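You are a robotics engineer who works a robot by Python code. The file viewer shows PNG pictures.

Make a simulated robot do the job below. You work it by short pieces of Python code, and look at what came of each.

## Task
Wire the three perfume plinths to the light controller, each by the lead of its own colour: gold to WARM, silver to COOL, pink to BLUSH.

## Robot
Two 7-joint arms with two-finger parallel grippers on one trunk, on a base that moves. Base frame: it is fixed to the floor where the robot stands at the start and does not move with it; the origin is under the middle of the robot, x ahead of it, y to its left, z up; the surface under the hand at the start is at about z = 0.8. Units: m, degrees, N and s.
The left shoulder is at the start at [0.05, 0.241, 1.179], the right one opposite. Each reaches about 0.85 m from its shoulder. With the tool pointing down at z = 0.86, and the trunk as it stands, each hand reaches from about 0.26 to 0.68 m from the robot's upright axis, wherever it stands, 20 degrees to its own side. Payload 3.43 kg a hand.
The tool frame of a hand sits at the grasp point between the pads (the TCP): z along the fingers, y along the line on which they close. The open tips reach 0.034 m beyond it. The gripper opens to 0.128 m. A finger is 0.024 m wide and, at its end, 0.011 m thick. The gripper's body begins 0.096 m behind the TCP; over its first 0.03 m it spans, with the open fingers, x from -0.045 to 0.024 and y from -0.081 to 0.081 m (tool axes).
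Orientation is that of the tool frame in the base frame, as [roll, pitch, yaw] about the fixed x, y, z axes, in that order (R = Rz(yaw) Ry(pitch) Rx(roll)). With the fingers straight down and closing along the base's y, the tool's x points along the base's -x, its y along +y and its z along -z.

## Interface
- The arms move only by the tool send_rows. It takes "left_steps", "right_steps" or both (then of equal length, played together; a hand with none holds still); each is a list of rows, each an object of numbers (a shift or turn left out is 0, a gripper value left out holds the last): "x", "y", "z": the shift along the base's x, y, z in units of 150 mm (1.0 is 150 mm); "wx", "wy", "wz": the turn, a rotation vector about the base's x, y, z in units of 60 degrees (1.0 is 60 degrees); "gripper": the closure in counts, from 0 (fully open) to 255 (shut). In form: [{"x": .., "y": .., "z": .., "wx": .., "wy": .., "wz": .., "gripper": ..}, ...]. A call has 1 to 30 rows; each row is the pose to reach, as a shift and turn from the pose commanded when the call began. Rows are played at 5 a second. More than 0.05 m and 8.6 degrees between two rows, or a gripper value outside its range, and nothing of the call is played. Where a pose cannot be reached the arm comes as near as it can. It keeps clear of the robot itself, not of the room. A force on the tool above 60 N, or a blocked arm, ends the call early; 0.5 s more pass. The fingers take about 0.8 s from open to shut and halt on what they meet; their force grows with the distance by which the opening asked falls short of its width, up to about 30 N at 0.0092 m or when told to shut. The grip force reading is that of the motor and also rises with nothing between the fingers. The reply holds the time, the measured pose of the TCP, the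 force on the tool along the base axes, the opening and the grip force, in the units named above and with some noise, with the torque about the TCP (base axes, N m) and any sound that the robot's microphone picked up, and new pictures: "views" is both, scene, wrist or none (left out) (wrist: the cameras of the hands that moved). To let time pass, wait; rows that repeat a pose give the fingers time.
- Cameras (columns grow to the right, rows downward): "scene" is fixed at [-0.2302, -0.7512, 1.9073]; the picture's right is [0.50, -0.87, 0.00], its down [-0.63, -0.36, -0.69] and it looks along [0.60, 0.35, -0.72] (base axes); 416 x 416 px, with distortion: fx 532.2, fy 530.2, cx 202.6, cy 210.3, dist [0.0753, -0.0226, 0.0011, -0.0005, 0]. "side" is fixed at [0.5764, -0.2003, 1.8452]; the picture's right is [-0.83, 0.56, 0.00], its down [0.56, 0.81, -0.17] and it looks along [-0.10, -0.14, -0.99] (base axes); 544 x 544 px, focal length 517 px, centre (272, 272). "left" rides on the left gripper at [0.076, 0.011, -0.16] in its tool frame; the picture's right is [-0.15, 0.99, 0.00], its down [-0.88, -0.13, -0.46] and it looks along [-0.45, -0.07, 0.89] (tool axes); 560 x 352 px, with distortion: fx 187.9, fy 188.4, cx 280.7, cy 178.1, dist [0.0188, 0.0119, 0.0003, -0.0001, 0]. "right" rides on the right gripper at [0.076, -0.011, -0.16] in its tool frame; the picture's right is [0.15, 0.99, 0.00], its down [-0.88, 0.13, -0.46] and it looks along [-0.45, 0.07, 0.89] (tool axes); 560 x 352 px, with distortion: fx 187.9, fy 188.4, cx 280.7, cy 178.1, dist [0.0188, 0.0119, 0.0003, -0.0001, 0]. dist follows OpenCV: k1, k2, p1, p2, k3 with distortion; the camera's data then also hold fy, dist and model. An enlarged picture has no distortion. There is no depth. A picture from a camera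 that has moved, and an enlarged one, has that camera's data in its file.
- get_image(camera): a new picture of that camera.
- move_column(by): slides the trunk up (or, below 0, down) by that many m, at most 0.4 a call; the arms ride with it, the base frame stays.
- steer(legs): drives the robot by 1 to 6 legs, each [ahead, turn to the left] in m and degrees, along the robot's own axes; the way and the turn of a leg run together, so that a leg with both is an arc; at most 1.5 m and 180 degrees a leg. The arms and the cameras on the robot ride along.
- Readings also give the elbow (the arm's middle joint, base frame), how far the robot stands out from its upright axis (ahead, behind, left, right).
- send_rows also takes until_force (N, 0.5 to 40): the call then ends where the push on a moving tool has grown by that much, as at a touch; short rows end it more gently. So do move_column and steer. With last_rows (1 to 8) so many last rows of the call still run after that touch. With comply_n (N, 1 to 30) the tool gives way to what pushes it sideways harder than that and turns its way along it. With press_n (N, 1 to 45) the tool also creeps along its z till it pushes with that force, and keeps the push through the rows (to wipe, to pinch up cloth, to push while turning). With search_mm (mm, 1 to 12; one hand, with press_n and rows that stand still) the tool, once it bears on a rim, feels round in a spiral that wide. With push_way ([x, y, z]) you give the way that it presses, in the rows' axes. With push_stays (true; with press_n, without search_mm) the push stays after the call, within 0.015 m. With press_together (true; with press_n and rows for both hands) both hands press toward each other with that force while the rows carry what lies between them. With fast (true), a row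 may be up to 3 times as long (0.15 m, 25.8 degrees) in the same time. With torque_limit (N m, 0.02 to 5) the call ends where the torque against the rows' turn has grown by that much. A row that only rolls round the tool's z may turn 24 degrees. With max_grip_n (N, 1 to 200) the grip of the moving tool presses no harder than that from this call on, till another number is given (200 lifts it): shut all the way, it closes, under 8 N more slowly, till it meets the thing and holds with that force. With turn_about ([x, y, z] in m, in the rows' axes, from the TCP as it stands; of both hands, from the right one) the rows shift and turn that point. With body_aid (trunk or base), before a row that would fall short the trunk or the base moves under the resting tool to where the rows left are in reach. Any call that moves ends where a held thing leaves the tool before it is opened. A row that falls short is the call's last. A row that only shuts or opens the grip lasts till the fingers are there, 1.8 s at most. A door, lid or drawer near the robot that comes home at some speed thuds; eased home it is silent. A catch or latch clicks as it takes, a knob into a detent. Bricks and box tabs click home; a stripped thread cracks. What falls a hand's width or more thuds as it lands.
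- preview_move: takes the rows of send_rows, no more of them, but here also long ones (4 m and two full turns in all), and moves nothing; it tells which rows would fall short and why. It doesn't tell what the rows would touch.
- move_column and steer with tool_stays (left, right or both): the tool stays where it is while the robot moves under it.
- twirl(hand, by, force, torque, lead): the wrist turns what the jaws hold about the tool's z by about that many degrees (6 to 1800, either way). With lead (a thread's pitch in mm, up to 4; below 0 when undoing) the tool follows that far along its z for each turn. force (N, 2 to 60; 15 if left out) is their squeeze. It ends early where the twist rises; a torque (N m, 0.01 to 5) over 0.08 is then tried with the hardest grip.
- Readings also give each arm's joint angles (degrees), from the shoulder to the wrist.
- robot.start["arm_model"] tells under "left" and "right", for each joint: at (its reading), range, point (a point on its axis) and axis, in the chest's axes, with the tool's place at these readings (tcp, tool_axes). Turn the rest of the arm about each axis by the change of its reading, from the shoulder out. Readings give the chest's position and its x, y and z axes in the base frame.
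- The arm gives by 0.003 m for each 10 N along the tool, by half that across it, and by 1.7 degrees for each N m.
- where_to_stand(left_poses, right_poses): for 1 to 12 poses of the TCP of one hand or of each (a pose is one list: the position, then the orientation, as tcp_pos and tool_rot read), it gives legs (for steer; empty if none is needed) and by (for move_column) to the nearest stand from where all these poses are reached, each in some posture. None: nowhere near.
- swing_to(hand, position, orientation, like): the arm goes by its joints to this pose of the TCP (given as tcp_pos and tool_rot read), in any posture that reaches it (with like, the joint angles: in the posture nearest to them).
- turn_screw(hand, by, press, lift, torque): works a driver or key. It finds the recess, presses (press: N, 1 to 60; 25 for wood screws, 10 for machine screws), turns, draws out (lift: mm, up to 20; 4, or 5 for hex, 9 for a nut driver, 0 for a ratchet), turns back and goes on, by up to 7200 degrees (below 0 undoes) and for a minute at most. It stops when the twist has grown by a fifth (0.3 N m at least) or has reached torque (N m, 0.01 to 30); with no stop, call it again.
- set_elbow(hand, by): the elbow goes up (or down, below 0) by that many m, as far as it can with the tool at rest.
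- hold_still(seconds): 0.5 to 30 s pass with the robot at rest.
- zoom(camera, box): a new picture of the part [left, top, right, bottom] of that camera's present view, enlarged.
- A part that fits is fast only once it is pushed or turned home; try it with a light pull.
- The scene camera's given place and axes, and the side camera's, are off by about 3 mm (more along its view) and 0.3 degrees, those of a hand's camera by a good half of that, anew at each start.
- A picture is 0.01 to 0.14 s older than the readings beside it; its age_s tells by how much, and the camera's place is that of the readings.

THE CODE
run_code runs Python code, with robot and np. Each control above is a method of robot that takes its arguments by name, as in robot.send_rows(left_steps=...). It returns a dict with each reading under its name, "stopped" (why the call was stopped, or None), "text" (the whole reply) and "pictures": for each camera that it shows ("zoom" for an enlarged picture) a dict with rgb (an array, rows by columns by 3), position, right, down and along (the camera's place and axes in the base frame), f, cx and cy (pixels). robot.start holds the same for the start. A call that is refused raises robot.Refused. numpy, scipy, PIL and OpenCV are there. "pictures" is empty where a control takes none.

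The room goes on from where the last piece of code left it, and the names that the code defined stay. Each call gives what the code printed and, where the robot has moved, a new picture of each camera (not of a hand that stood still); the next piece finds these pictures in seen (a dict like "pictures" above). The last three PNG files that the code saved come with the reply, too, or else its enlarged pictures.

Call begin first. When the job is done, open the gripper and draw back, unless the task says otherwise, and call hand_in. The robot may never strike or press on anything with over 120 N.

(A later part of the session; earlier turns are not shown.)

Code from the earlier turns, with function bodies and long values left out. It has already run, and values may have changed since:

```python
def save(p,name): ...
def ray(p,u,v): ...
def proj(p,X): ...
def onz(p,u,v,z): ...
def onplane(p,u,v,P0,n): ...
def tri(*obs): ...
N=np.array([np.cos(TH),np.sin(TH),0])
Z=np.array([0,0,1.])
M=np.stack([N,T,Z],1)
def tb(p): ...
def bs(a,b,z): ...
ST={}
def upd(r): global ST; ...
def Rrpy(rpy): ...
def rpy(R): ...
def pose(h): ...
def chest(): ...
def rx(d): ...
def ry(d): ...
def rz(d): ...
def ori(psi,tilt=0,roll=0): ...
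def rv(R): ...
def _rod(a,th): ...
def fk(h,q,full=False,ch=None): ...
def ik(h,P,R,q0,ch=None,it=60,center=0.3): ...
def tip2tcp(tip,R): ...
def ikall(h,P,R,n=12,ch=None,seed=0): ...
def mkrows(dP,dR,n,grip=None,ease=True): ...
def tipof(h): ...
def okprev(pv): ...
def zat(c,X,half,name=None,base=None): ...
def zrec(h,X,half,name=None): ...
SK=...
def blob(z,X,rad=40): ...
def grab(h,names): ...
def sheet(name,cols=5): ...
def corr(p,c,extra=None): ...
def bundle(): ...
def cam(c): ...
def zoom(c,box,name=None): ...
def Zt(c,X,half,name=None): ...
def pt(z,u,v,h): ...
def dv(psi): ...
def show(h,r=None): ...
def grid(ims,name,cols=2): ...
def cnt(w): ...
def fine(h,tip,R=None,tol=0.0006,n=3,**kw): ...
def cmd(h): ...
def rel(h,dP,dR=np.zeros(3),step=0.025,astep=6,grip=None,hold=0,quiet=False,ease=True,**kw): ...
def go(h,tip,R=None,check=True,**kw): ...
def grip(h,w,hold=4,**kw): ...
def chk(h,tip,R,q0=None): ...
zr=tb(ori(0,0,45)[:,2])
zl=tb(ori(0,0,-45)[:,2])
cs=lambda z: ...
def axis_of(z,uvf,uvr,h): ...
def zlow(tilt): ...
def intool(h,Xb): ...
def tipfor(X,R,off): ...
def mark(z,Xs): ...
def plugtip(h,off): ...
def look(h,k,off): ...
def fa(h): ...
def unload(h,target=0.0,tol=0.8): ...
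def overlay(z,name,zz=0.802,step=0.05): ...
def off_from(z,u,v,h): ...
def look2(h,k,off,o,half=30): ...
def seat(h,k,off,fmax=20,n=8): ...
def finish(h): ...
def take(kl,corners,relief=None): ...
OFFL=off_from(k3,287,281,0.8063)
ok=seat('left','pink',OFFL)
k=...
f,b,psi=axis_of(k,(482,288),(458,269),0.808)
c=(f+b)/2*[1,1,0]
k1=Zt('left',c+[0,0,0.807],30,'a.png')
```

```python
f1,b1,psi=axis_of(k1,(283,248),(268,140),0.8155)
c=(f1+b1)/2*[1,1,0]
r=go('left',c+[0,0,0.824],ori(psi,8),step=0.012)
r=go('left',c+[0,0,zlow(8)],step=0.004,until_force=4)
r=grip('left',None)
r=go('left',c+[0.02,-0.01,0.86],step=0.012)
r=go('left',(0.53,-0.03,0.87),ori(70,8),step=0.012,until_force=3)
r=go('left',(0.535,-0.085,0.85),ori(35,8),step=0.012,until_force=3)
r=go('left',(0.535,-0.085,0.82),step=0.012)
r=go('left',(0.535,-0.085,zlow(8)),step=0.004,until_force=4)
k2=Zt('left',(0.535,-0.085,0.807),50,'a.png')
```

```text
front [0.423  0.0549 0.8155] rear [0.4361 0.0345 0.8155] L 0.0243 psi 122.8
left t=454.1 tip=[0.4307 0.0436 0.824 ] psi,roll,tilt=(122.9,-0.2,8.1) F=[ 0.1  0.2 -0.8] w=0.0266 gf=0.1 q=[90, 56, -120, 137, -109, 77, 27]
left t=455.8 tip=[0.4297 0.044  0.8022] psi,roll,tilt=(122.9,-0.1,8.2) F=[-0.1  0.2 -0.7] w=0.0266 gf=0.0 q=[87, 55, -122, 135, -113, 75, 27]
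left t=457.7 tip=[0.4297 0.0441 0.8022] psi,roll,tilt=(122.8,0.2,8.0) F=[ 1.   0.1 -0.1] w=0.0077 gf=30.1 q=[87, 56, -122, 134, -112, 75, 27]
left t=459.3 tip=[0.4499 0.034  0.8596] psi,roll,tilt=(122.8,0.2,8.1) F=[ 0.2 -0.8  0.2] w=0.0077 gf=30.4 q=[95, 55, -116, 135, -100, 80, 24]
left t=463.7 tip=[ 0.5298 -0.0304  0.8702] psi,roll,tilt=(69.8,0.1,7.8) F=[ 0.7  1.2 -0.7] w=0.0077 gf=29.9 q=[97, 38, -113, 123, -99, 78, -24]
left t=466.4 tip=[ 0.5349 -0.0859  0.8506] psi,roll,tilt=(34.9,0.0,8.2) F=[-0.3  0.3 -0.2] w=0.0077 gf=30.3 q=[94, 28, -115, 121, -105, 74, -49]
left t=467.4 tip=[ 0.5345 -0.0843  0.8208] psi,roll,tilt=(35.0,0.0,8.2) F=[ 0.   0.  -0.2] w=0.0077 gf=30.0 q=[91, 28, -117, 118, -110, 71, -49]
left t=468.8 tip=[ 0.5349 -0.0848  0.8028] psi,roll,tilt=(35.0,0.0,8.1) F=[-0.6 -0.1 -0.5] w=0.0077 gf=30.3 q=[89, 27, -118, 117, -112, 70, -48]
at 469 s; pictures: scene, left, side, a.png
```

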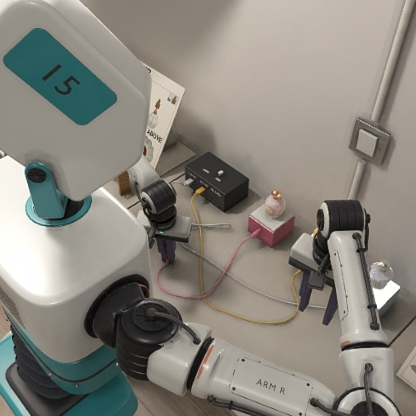

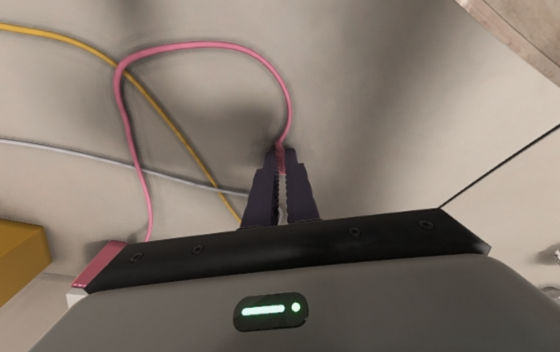

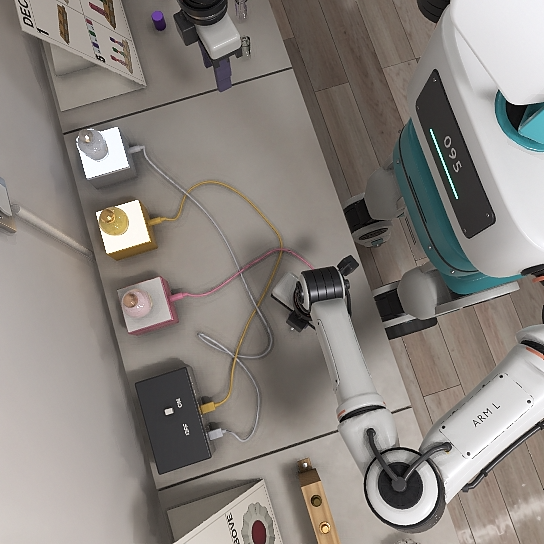

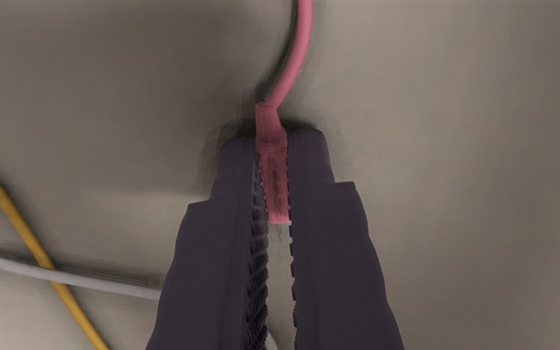

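```python
r=grip('left',0.028)
r=go('left',(0.535,-0.085,0.87),step=0.012)
r=go('left',(0.55,0.13,1.04),ori(20,0))
k=Zt('side',(0.535,-0.085,0.805),30,'b.png')
```

```text
left t=470.4 tip=[ 0.5349 -0.0848  0.8027] psi,roll,tilt=(35.0,0.0,8.1) F=[0.5 0.5 0.2] w=0.028 gf=0.1 q=[89, 27, -118, 117, -112, 70, -48]
left t=472.0 tip=[ 0.5346 -0.0853  0.8705] psi,roll,tilt=(35.0,-0.1,8.1) F=[ 0.6  0.2 -1. ] w=0.028 gf=0.0 q=[96, 30, -113, 122, -103, 76, -50]
left t=474.8 tip=[0.5495 0.1316 1.0384] psi,roll,tilt=(20.1,-0.1,-0.2) F=[ 0.1 -0.6 -0.1] w=0.028 gf=0.1 q=[118, 72, -104, 116, -77, 97, -115]
at 475 s; pictures: scene, left, side, b.png
```

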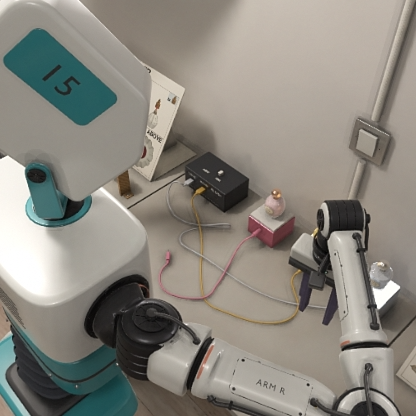

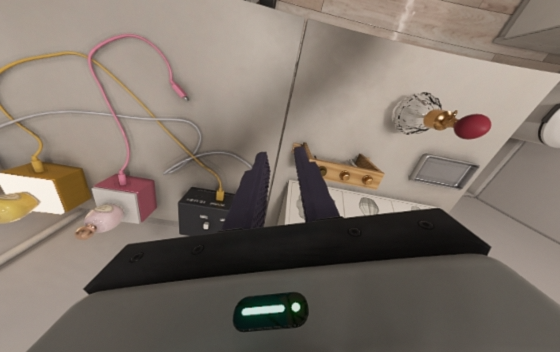

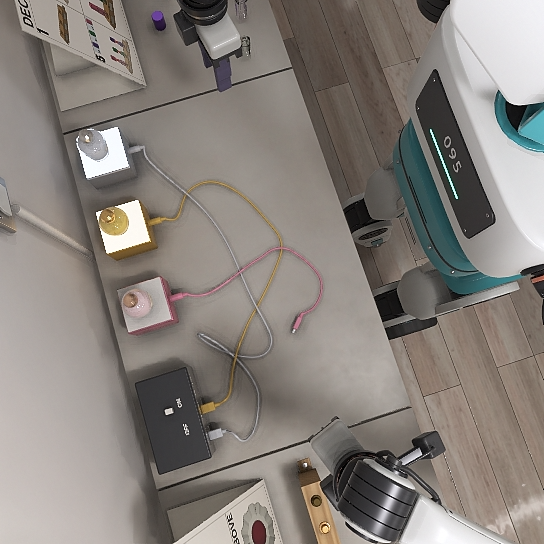

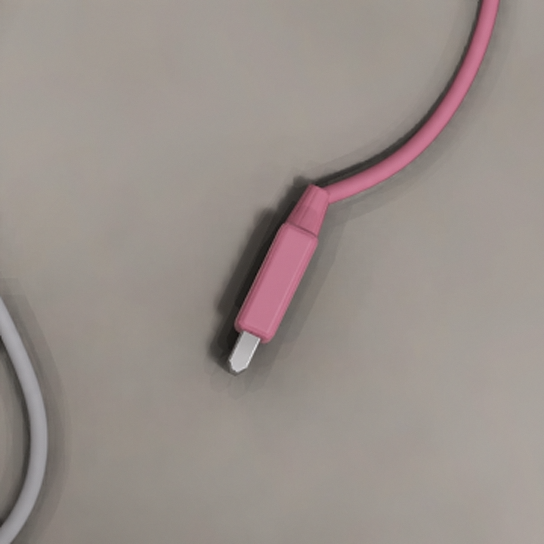

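```python
f,b,psi=axis_of(k,(254,333),(301,230),0.8155)
c=f*[1,1,0]+dv(psi)*0.003
r=go('right',(0.54,-0.25,0.96),ori(35,0),grip=cnt(0.024))
r=go('right',c+[0,0,0.88],ori(psi,0))
r=go('right',c+[0,0,0.838],ori(psi,0),hold=1)
k1=Zt('right',c+[0,0,0.807]-dv(psi)*0.012,30,'a.png')
```

```text
front [ 0.5439 -0.0733  0.8155] rear [ 0.527  -0.0916  0.8155] L 0.0248 psi 47.3
right t=477.6 tip=[ 0.5376 -0.2501  0.9593] psi,roll,tilt=(35.1,-0.0,-0.0) F=[-0.2  0.6  0.1] w=0.0237 gf=0.1 q=[81, 22, -79, 112, 85, -100, 53]
right t=479.6 tip=[ 0.5451 -0.0704  0.8804] psi,roll,tilt=(47.1,-0.2,-0.1) F=[-1.1 -0.1 -0.3] w=0.0237 gf=0.1 q=[77, -10, -88, 78, 76, -92, 40]
right t=480.5 tip=[ 0.5456 -0.071   0.8389] psi,roll,tilt=(47.2,-0.2,0.1) F=[-0.7 -0.6  0.7] w=0.0237 gf=0.0 q=[72, -10, -91, 75, 73, -88, 38]
at 481 s; pictures: scene, right, side, a.png
```

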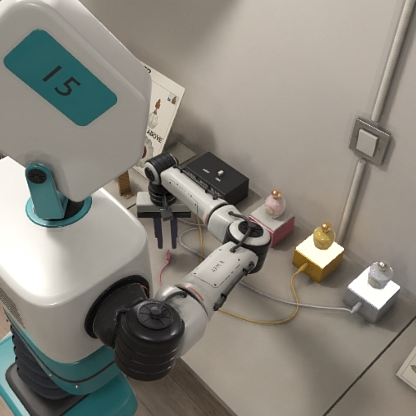

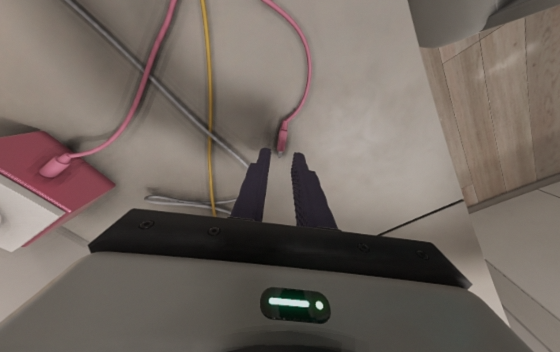

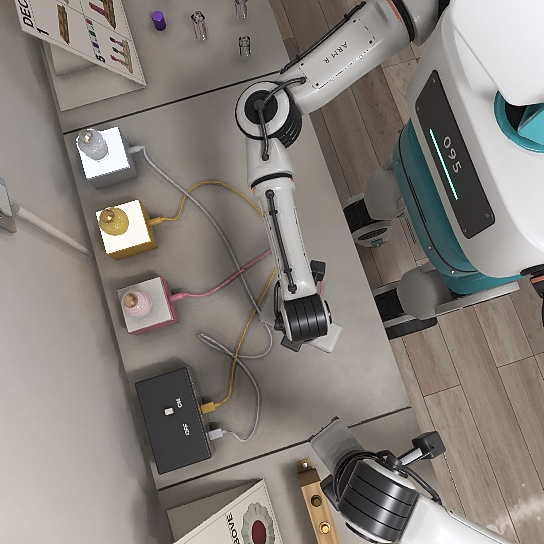

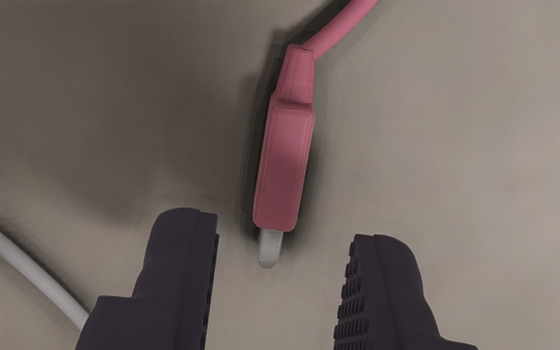

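```python
f1,b1,psi=axis_of(k1,(273,229),(293,107),0.8155)
c=(f1+f)/2*[1,1,0]+dv(psi)*0.003
r=go('right',c+[0,0,0.822],ori(psi,0))
r=go('right',c+[0,0,0.802],step=0.004,until_force=4)
r=grip('right',None)
k3=Zt('right',c+[0,0,0.807]-dv(psi)*0.01,30,'c.png')
assert 0.006<ST['right_grip_width']<0.0095
r=go('right',c+[0.01,-0.01,0.87],step=0.012)
r=go('right',(0.61,-0.14,0.92),ori(10,0,10),step=0.012,until_force=3)
H0=np.array([0.62,-0.16,0.92])
r=go('right',H0+zr*0.0055,ori(0,0,45),step=0.015)
r=go('left',(0.57,0.02,1.01),ori(0,0,-25),grip=cnt(0.03))
r=go('left',H0+[-0.028,0,0]-zl*0.10,ori(0,0,-45))
r=go('left',H0+[-0.028,0,0]-zl*0.04,ori(0,0,-45),hold=2)
kl=Zt('left',H0+[-0.015,0,0],30,'a.png'); kr=Zt('right',H0+[-0.015,0,0],30,'b.png')
```

```text
front [ 0.5439 -0.0735  0.8155] rear [ 0.5266 -0.0919  0.8155] L 0.0253 psi 46.7
right t=481.2 tip=[ 0.5445 -0.0717  0.8217] psi,roll,tilt=(46.8,0.2,-0.1) F=[-0.3  0.1  0.8] w=0.0237 gf=0.2 q=[71, -10, -92, 74, 72, -86, 38]
right t=482.7 tip=[ 0.5454 -0.0716  0.8021] psi,roll,tilt=(46.9,0.1,-0.1) F=[-1.  -0.2  0.2] w=0.0237 gf=0.1 q=[69, -11, -93, 72, 70, -84, 37]
right t=484.2 tip=[ 0.5454 -0.0717  0.802 ] psi,roll,tilt=(46.9,0.1,-0.1) F=[-0.3  0.   1.2] w=0.0078 gf=29.7 q=[69, -11, -93, 72, 70, -84, 37]
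right t=485.9 tip=[ 0.5563 -0.0815  0.87  ] psi,roll,tilt=(46.9,0.2,-0.1) F=[-0.4 -0.2 -0.6] w=0.0078 gf=29.7 q=[75, -8, -88, 77, 75, -90, 38]
right t=490.2 tip=[ 0.6086 -0.1401  0.9189] psi,roll,tilt=(9.8,10.0,0.0) F=[ 0.3  0.1 -0.1] w=0.0078 gf=29.6 q=[76, 8, -78, 85, 79, -90, 64]
right t=492.0 tip=[ 0.6181 -0.1556  0.917 ] psi,roll,tilt=(0.2,45.2,0.1) F=[0.5 0.2 0.1] w=0.0078 gf=30.1 q=[55, 31, -64, 98, 87, -62, 52]
left t=493.6 tip=[0.5709 0.0188 1.0109] psi,roll,tilt=(-0.1,-24.8,0.2) F=[-0.2 -0.1 -0.4] w=0.0304 gf=0.0 q=[107, 70, -103, 114, -65, 74, -139]
left t=494.9 tip=[ 0.5931 -0.0896  0.9915] psi,roll,tilt=(-0.1,-44.7,-0.1) F=[0.1 0.8 0.3] w=0.0304 gf=0.0 q=[94, 63, -102, 110, -54, 52, -148]
left t=496.2 tip=[ 0.5921 -0.1317  0.9485] psi,roll,tilt=(-0.1,-44.7,-0.1) F=[-0.5 -0.2 -0.5] w=0.0304 gf=0.1 q=[89, 56, -104, 110, -60, 44, -144]
at 496 s; pictures: scene, right, left, side, c.png, a.png, b.png
```

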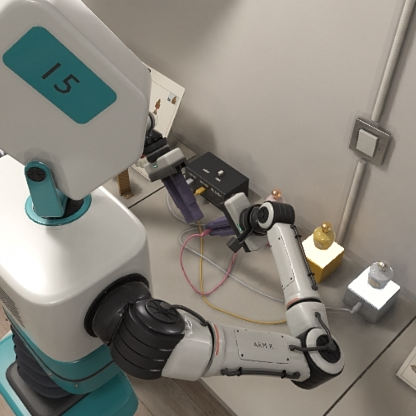

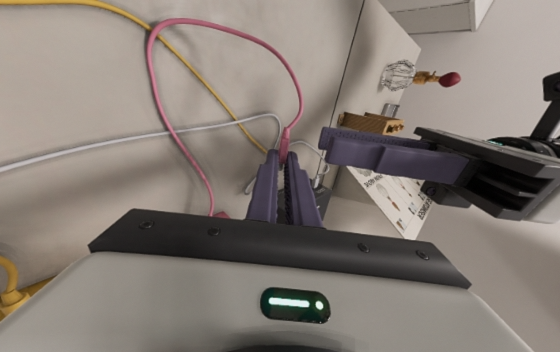

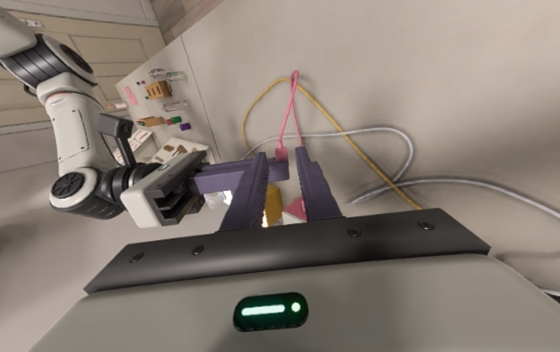

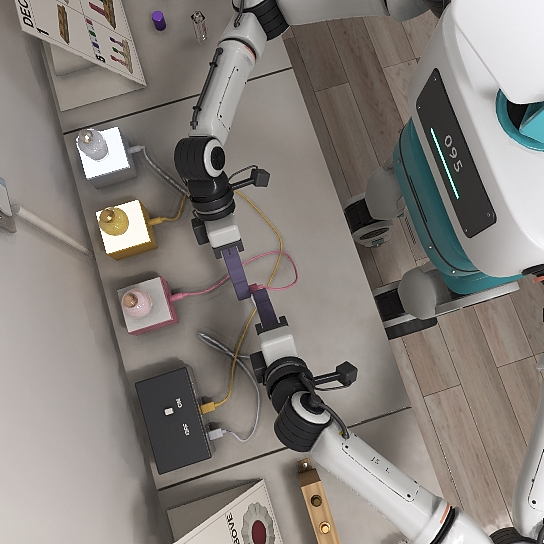

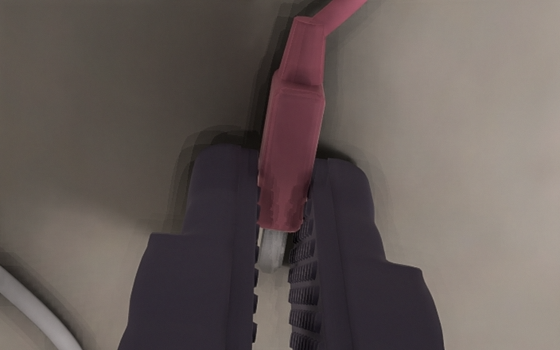

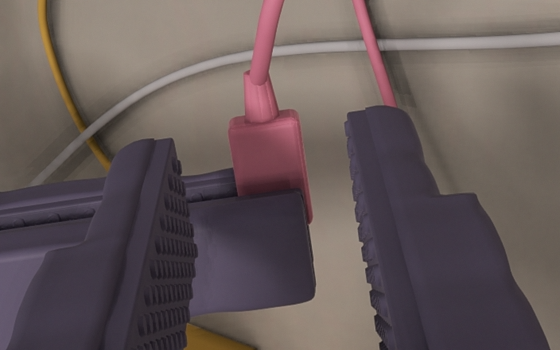

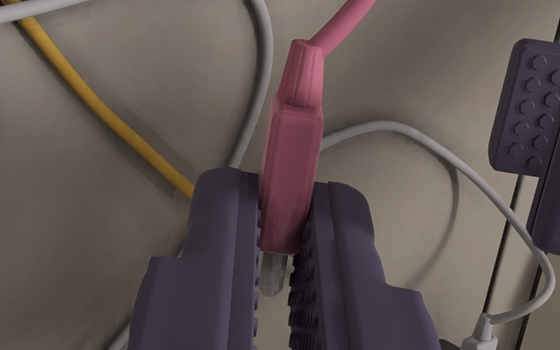

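```python
X,e=tri((kl,258,74),(kr,307,43)); print('relief end',tb(X)-H0,e)
ps=take(kl,[(229,123),(298,116),(238,196),(307,190)])
w=ps[:,1].mean(); 
tgt=H0+[-0.0285,0,0]+zr*w
r=go('left',tgt+zl*0.009,ori(0,0,-45),step=0.004,until_force=4)
assert not r['stopped']
r=grip('left',None); show('right')
k3=Zt('left',H0+[-0.015,0,0],30,'c.png')
assert 0.013<ST['left_grip_width']<0.016
r=grip('right',0.04)
r=go('right',H0-zr*0.035+[0.005,0,0],ori(0,0,45),step=0.01,hold=2); show('left')
kl=Zt('left',H0+[-0.005,0,0],30,'a.png'); kr=Zt('right',H0+[-0.005,0,0],30,'b.png'); ks=Zt('side',H0+[-0.005,0,0],35,'c.png')
```

```text
relief end [-0.0388 -0.0002  0.0016] [0. 0.]
(229, 123) a -0.0296 w -0.0090
(298, 116) a -0.0290 w 0.0060
(238, 196) a -0.0126 w -0.0097
(307, 190) a -0.0117 w 0.0057
left t=499.2 tip=[ 0.5917 -0.1679  0.9152] psi,roll,tilt=(-0.3,-45.1,0.3) F=[-0.1  0.6  0.6] w=0.0304 gf=0.1 q=[86, 50, -106, 108, -64, 37, -141]
left t=500.8 tip=[ 0.5918 -0.1673  0.9147] psi,roll,tilt=(-0.1,-44.9,0.1) F=[1.  1.2 0.3] w=0.0149 gf=29.5 q=[86, 50, -106, 108, -64, 37, -141]
right t=500.8 tip=[ 0.6181 -0.156   0.9172] psi,roll,tilt=(0.3,45.0,0.1) F=[ 0.3 -1.8  1.8] w=0.0078 gf=29.7 q=[55, 31, -64, 98, 87, -62, 52]
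right t=502.6 tip=[ 0.6205 -0.1569  0.917 ] psi,roll,tilt=(0.3,45.0,0.1) F=[ 0.2  0.3 -0.6] w=0.0399 gf=0.1 q=[55, 31, -64, 98, 87, -62, 52]
right t=504.1 tip=[ 0.6253 -0.184   0.9427] psi,roll,tilt=(0.3,45.0,0.1) F=[-0.4  0.1  0.7] w=0.0399 gf=0.0 q=[57, 35, -61, 100, 91, -65, 51]
left t=504.1 tip=[ 0.5918 -0.1678  0.9151] psi,roll,tilt=(-0.2,-45.1,0.3) F=[0.6 0.5 0.5] w=0.0149 gf=29.9 q=[86, 50, -106, 108, -64, 37, -141]
at 504 s; pictures: scene, right, left, side, a.png, b.png, c.png
```

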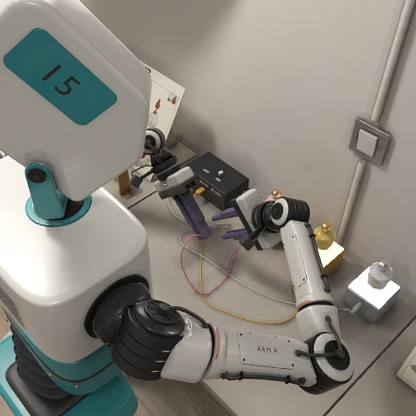

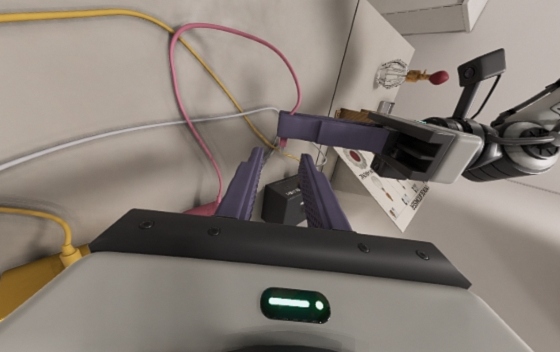

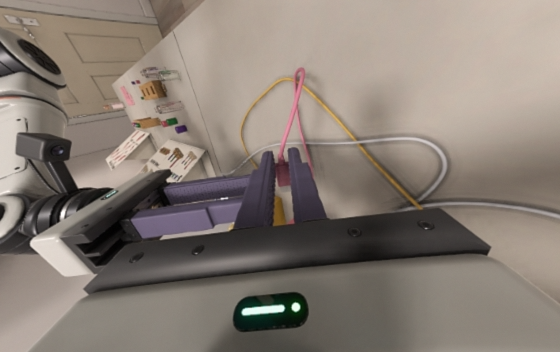

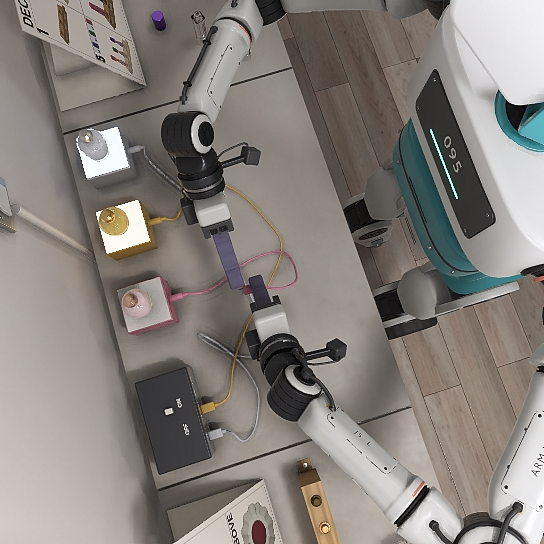

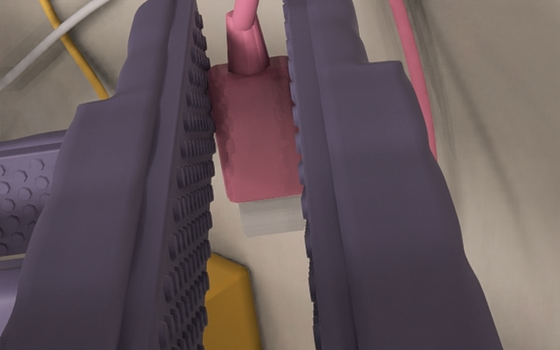

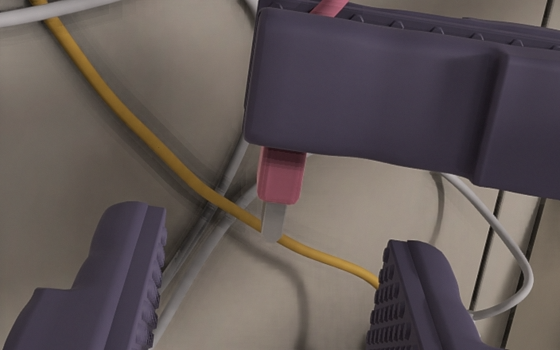

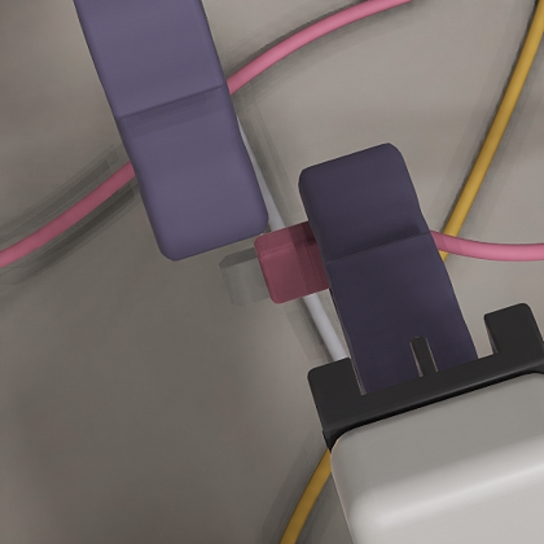

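```python
X,e=tri((kl,277,233),(kr,270,234),(ks,227,282)); OFF=intool('left',X); print(OFF,e)
OFF[1]=0.0003
r=go('right',(0.56,-0.42,1.02),ori(0,0,10))
Rin=ori(0,0,0)
r=go('left',(0.64,-0.06,0.91),Rin,step=0.012,until_force=3)
r=go('left',tipfor(SK['blush']+[-0.015,0,0.045],Rin,OFF),Rin,step=0.012,until_force=3)
r=go('left',tipfor(SK['blush']+[-0.012,0,0.004],Rin,OFF),Rin,step=0.008,until_force=3)
r=go('left',tipfor(SK['blush']+[-0.008,0,0],Rin,OFF),Rin,step=0.004,hold=2)
ka,kb=look2('left','blush',OFF,['scene'])
```

```text
[-0.0348 -0.0001 -0.0092] [0.0005 0.0006 0.0009]
right t=506.6 tip=[ 0.56   -0.4201  1.0198] psi,roll,tilt=(0.0,9.9,0.2) F=[ 0.2  0.5 -0.4] w=0.0399 gf=0.1 q=[75, 57, -59, 118, 96, -101, 59]
left t=510.9 tip=[ 0.641  -0.0597  0.9098] psi,roll,tilt=(-0.1,-0.1,0.1) F=[ 0.6  0.3 -0.4] w=0.0149 gf=30.0 q=[108, 29, -122, 97, -76, 66, -119]
left t=514.6 tip=[ 0.7105 -0.0319  0.8754] psi,roll,tilt=(-0.1,-0.2,-0.0) F=[0.4 0.1 0.4] w=0.0149 gf=30.0 q=[100, 26, -121, 77, -74, 66, -134]
left t=516.6 tip=[ 0.712  -0.0313  0.8341] psi,roll,tilt=(-0.1,-0.1,0.1) F=[ 1.   0.7 -0.2] w=0.0149 gf=30.2 q=[95, 24, -122, 74, -76, 63, -134]
left t=517.5 tip=[ 0.7169 -0.0309  0.8308] psi,roll,tilt=(-0.1,-0.1,-0.0) F=[-0.  -0.5  0. ] w=0.0149 gf=29.8 q=[94, 23, -121, 72, -76, 63, -135]
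plug tip - socket (mm) [-8.2012  0.6475 -0.2201]
at 518 s; pictures: scene, right, left, side, a.png, b.png
```

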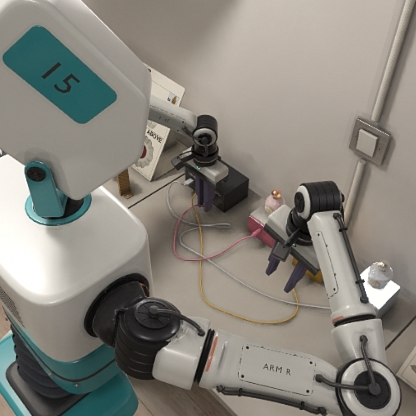

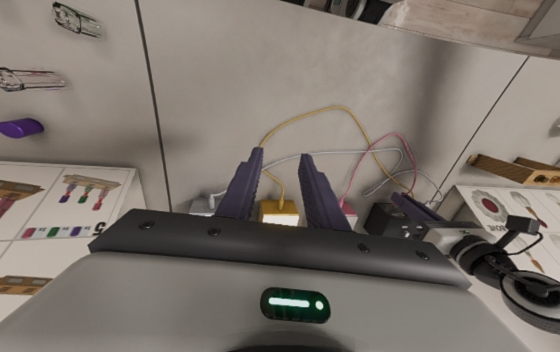

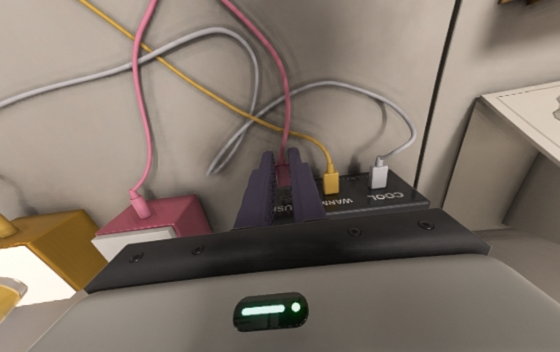

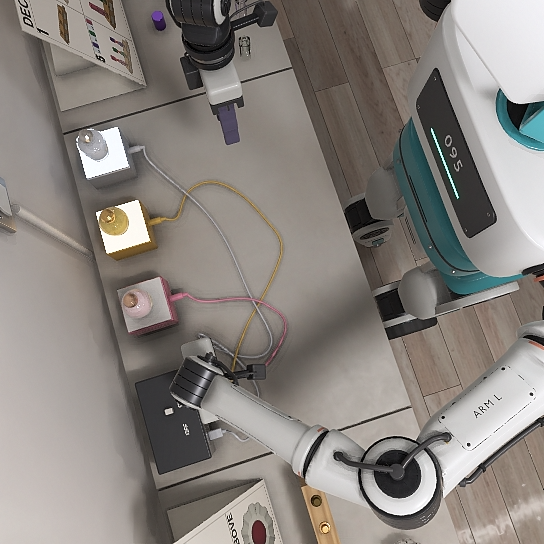

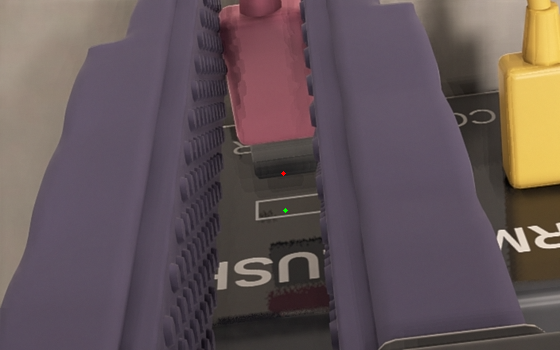

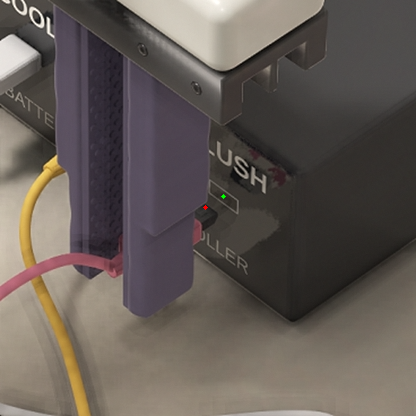

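```python
r=rel('left',N*0.003-Z*0.0004,step=0.002)
r=rel('left',N*0.012,step=0.0007,ease=False,until_force=4)
ka,kb=look2('left','blush',OFF,['scene'])
```

```text
left t=518.4 tip=[ 0.7211 -0.0305  0.8316] psi,roll,tilt=(0.0,0.0,0.1) F=[-0.7 -0.8 -1. ] w=0.0149 gf=29.8 q=[94, 23, -121, 71, -76, 63, -136]
left t=521.9 tip=[ 0.7285 -0.0322  0.8308] psi,roll,tilt=(0.0,-0.1,-0.1) F=[-0.3  0.2  0.5] w=0.0149 gf=30.3 q=[93, 22, -120, 68, -75, 64, -138]
    ["stopped in row 15 (left hand): the force on the tool changed by as much as was asked; the commanded pose now lies on the row's line, as far along as the tool got"]
plug tip - socket (mm) [ 3.3927 -0.4984 -0.2809]
at 522 s; pictures: scene, left, side, a.png, b.png
```

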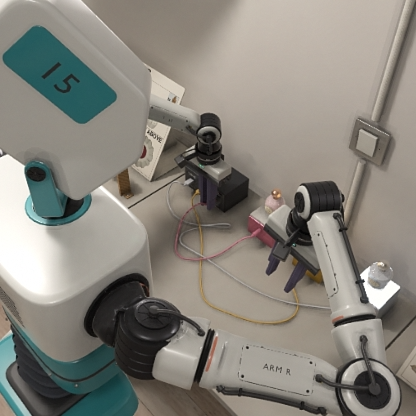

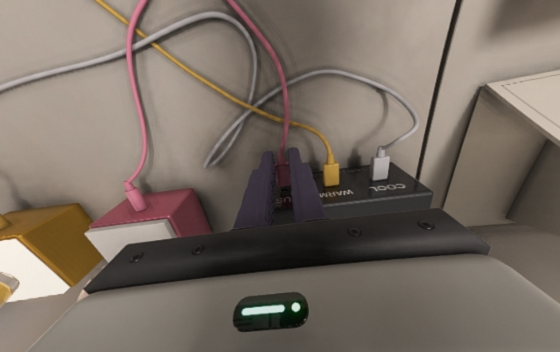

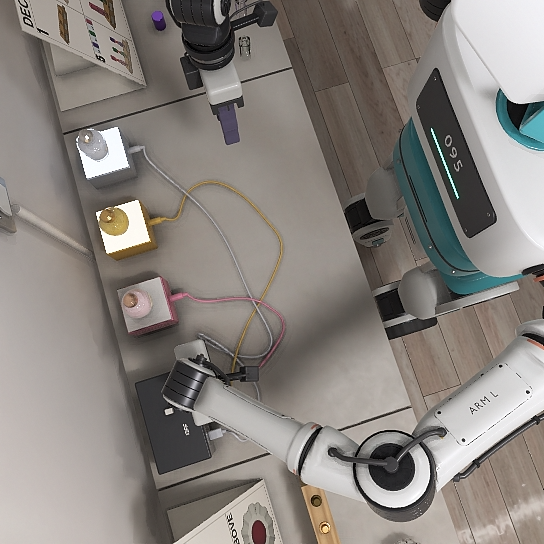

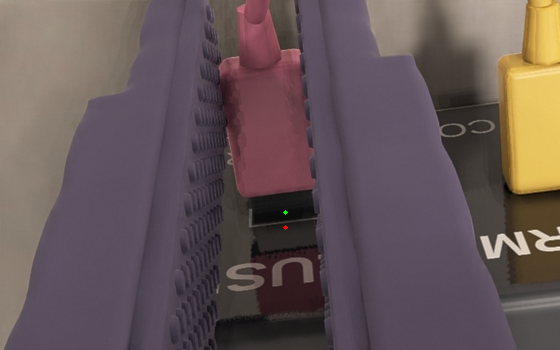

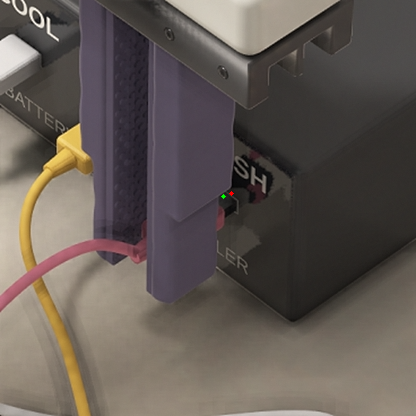

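```python
ok=seat('left','blush',OFF); print(ok)
ka,kb=look2('left','blush',OFF,['scene'])
if ok:
    finish('left')
    r=go('left',(0.62,0.0,0.99),ori(0,10))
```

```text
left t=523.0 tip=[ 0.7287 -0.0321  0.831 ] psi,roll,tilt=(0.0,-0.1,-0.5) F=[-5.2 -0.   0.9] w=0.0149 gf=29.9 q=[93, 22, -120, 67, -74, 65, -138]
   depth [ 3.6 -0.5 -0.3]
left t=524.1 tip=[ 0.7296 -0.0321  0.8317] psi,roll,tilt=(-0.1,0.0,-0.7) F=[-9.1  0.9  1.8] w=0.0149 gf=29.8 q=[93, 21, -120, 66, -74, 65, -139]
   depth [ 4.6 -0.5  0.3]
left t=525.2 tip=[ 0.73   -0.0316  0.8311] psi,roll,tilt=(-0.0,0.1,-1.0) F=[-10.9   1.    2.6] w=0.0149 gf=29.5 q=[92, 21, -120, 65, -74, 66, -140]
   depth [ 5.1 -0.  -0.5]
left t=526.3 tip=[ 0.733  -0.0309  0.8325] psi,roll,tilt=(-0.1,0.0,-0.8) F=[-10.9   0.6   1.5] w=0.0149 gf=29.9 q=[92, 20, -120, 64, -74, 66, -140]
    ['heard: snap']
   depth [8.1 0.7 1. ]
left t=527.4 tip=[ 0.7329 -0.0309  0.8327] psi,roll,tilt=(-0.1,0.1,-1.4) F=[-16.7   0.2   4.4] w=0.0149 gf=30.3 q=[92, 20, -120, 63, -73, 66, -141]
   depth [8.  0.7 0.8]
True
plug tip - socket (mm) [8.012  0.6682 0.837 ]
  F [-15.3   1.4   3.2] tip [ 0.733  -0.0311  0.8327]
  F [-6.2  1.2  1.1] tip [ 0.7332 -0.031   0.8324]
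  F [-1.4  0.7 -1.2] tip [ 0.7333 -0.031   0.8322]
  F [-2.6  1.  -0.8] tip [ 0.7333 -0.031   0.8322]
  F [ 0.6  0.1 -2.7] tip [ 0.7332 -0.031   0.8322]
  F [ 1.7 -1.6 -1.4] tip [ 0.7332 -0.031   0.8321]
  F [ 1.6 -1.9 -0.5] tip [ 0.7332 -0.031   0.8321]
  F [ 0.4 -0.8 -0.5] tip [ 0.7332 -0.031   0.8321]
left t=536.3 tip=[ 0.7333 -0.0311  0.8321] psi,roll,tilt=(-0.1,-0.2,-0.1) F=[-0.2  0.  -0.6] w=0.0299 gf=0.1 q=[92, 21, -120, 65, -75, 65, -139]
left t=537.8 tip=[ 0.727  -0.0319  0.8596] psi,roll,tilt=(-0.1,-0.2,-0.1) F=[-0.3 -0.6 -0.2] w=0.0299 gf=0.1 q=[96, 23, -119, 70, -75, 67, -137]
left t=539.0 tip=[ 0.6965 -0.0314  0.9113] psi,roll,tilt=(-0.1,-0.2,-0.0) F=[-0.2  0.   0.5] w=0.0299 gf=0.1 q=[103, 29, -118, 83, -75, 70, -131]
left t=540.5 tip=[ 0.6201 -0.0006  0.9897] psi,roll,tilt=(0.3,0.3,10.2) F=[-0.8  0.5 -0.9] w=0.0299 gf=0.1 q=[121, 46, -121, 116, -83, 70, -114]
at 540 s; pictures: scene, left, side, a.png, b.png
```

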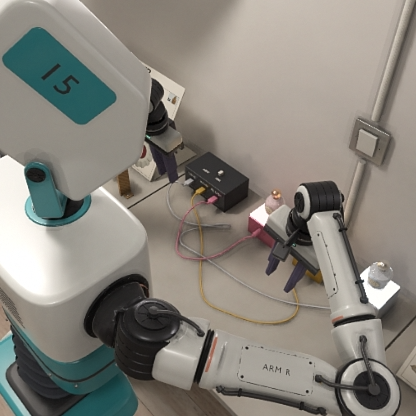

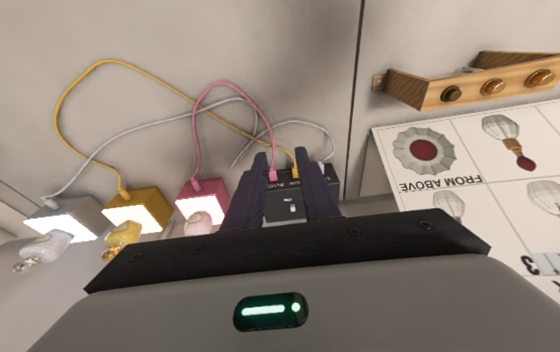

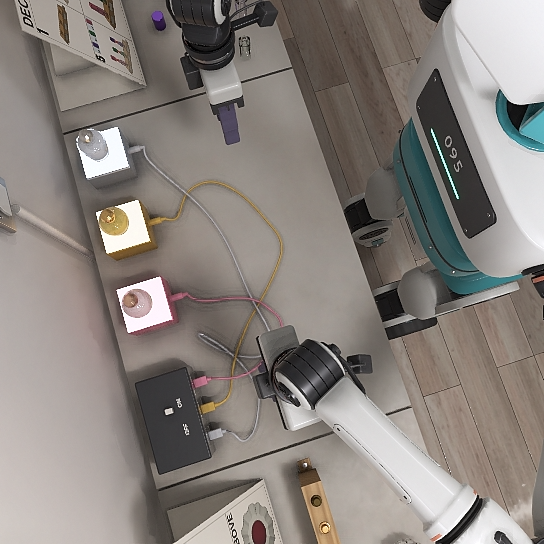

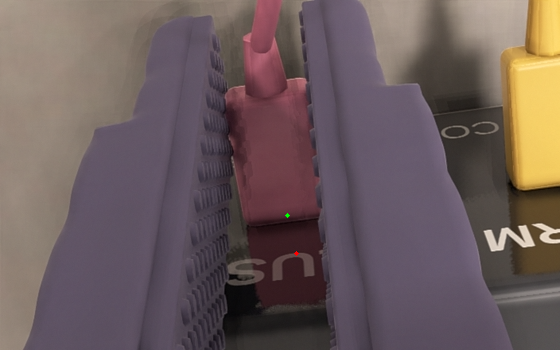

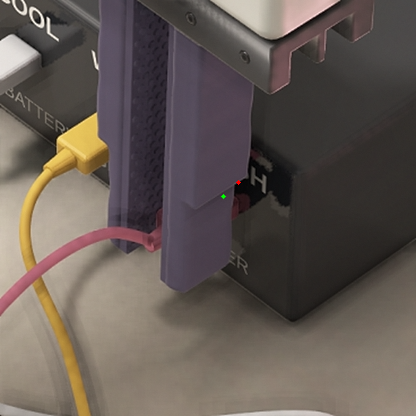

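```python
r=go('left',(0.50,0.10,1.06),ori(0,0),grip=0,hold=2)
r=go('right',(0.48,-0.58,1.05),ori(0,0),grip=0,hold=2)
r=upd(robot.hold_still(seconds=8)); show('left',r); show('right')
a=zoom('scene',[170,145,255,230]); b=zoom('side',[70,110,330,370]); c=zoom('side',[150,355,250,455])
save(a,'a.png')
grid([b['rgb'],c['rgb']],'b.png')
now=cam('side')['rgb']; st=robot.start['pictures']['side']['rgb']
grid([st,now],'c.png')
```

```text
left t=542.4 tip=[0.5005 0.0987 1.0603] psi,roll,tilt=(0.0,0.2,0.2) F=[ 0.5  0.  -0.1] w=0.128 gf=0.0 q=[139, 71, -121, 127, -69, 94, -127]
right t=544.5 tip=[ 0.4796 -0.5805  1.0515] psi,roll,tilt=(0.0,-0.0,0.3) F=[ 1.1 -0.2  0.2] w=0.1282 gf=0.2 q=[74, 86, -52, 126, 102, -108, 40]
left t=552.5 tip=[0.5007 0.0988 1.06  ] psi,roll,tilt=(0.2,0.3,-0.0) F=[-0.4 -0.3  0.3] w=0.128 gf=0.0 q=[139, 71, -121, 127, -69, 94, -126]
right t=552.5 tip=[ 0.4798 -0.5803  1.0514] psi,roll,tilt=(-0.0,-0.1,0.3) F=[-0.  -0.2  1. ] w=0.1282 gf=0.1 q=[74, 86, -52, 126, 102, -108, 41]
at 553 s; pictures: scene, right, left, side, a.png, b.png, c.png
```

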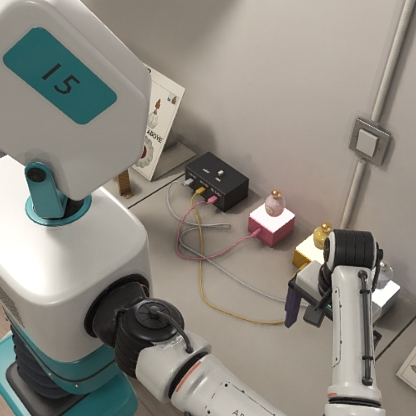

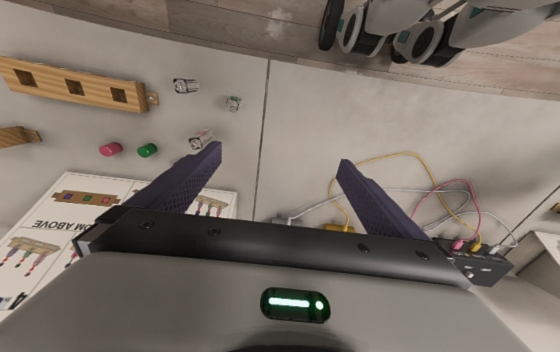

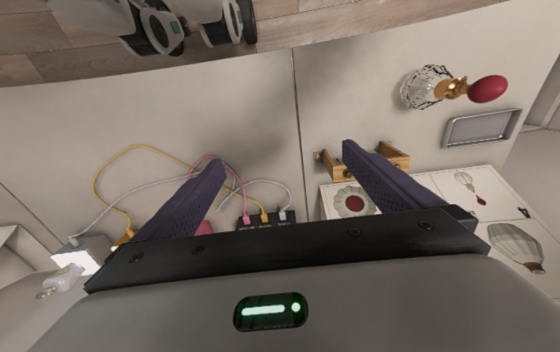

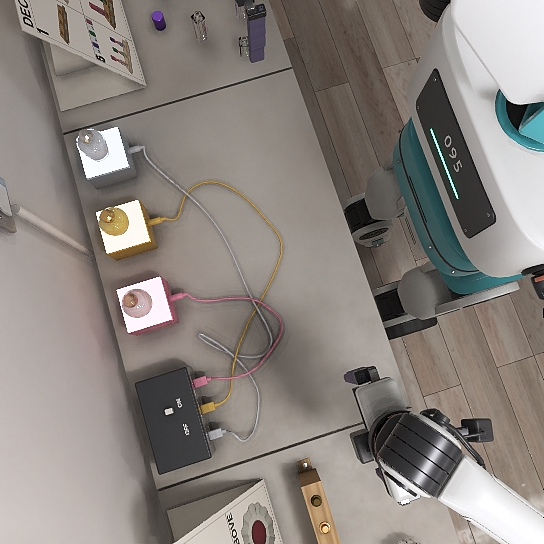

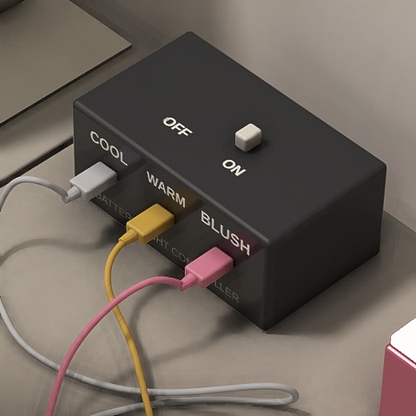

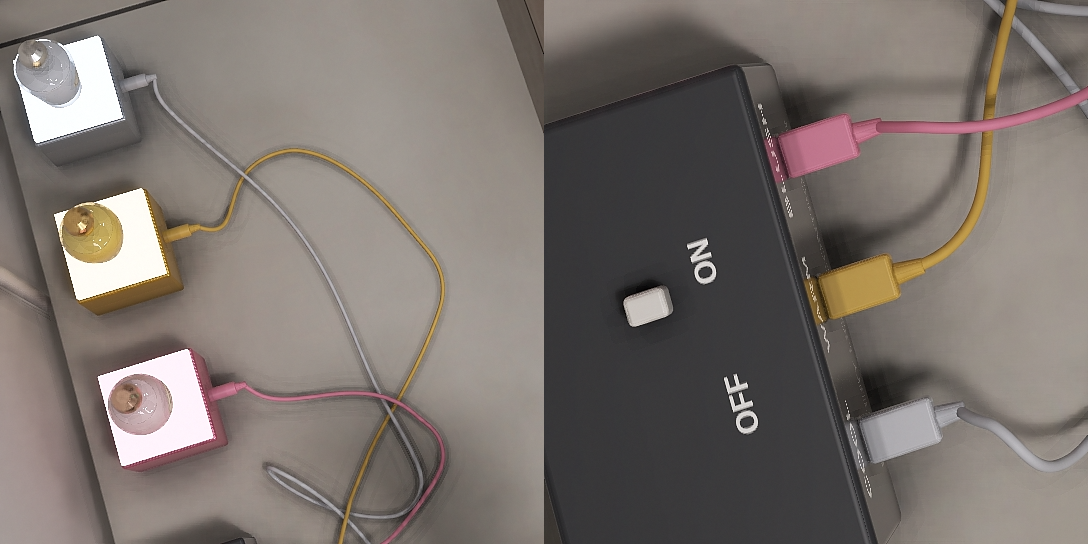

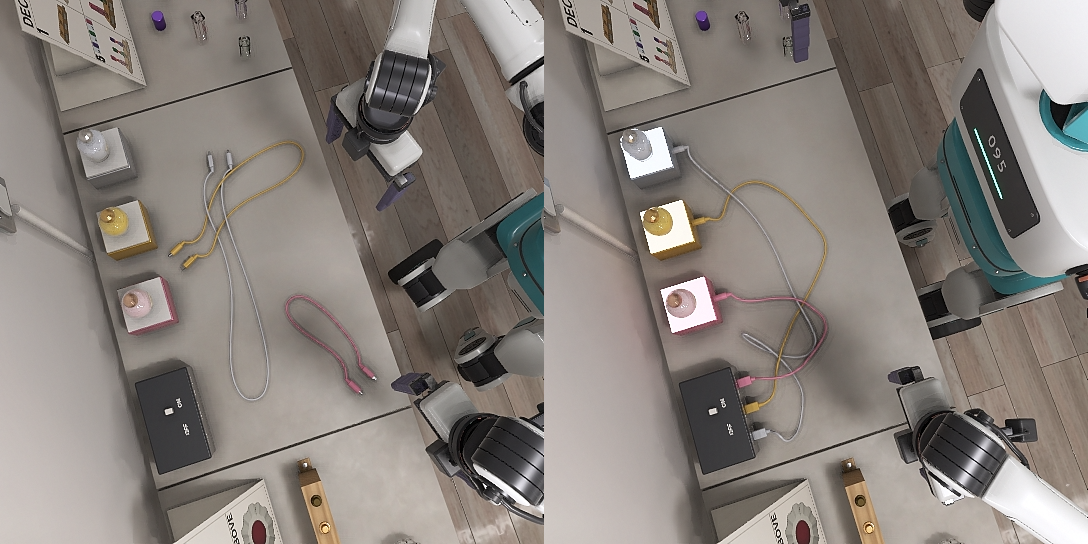

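Request:
hand_in()

```text
Handed in.
```

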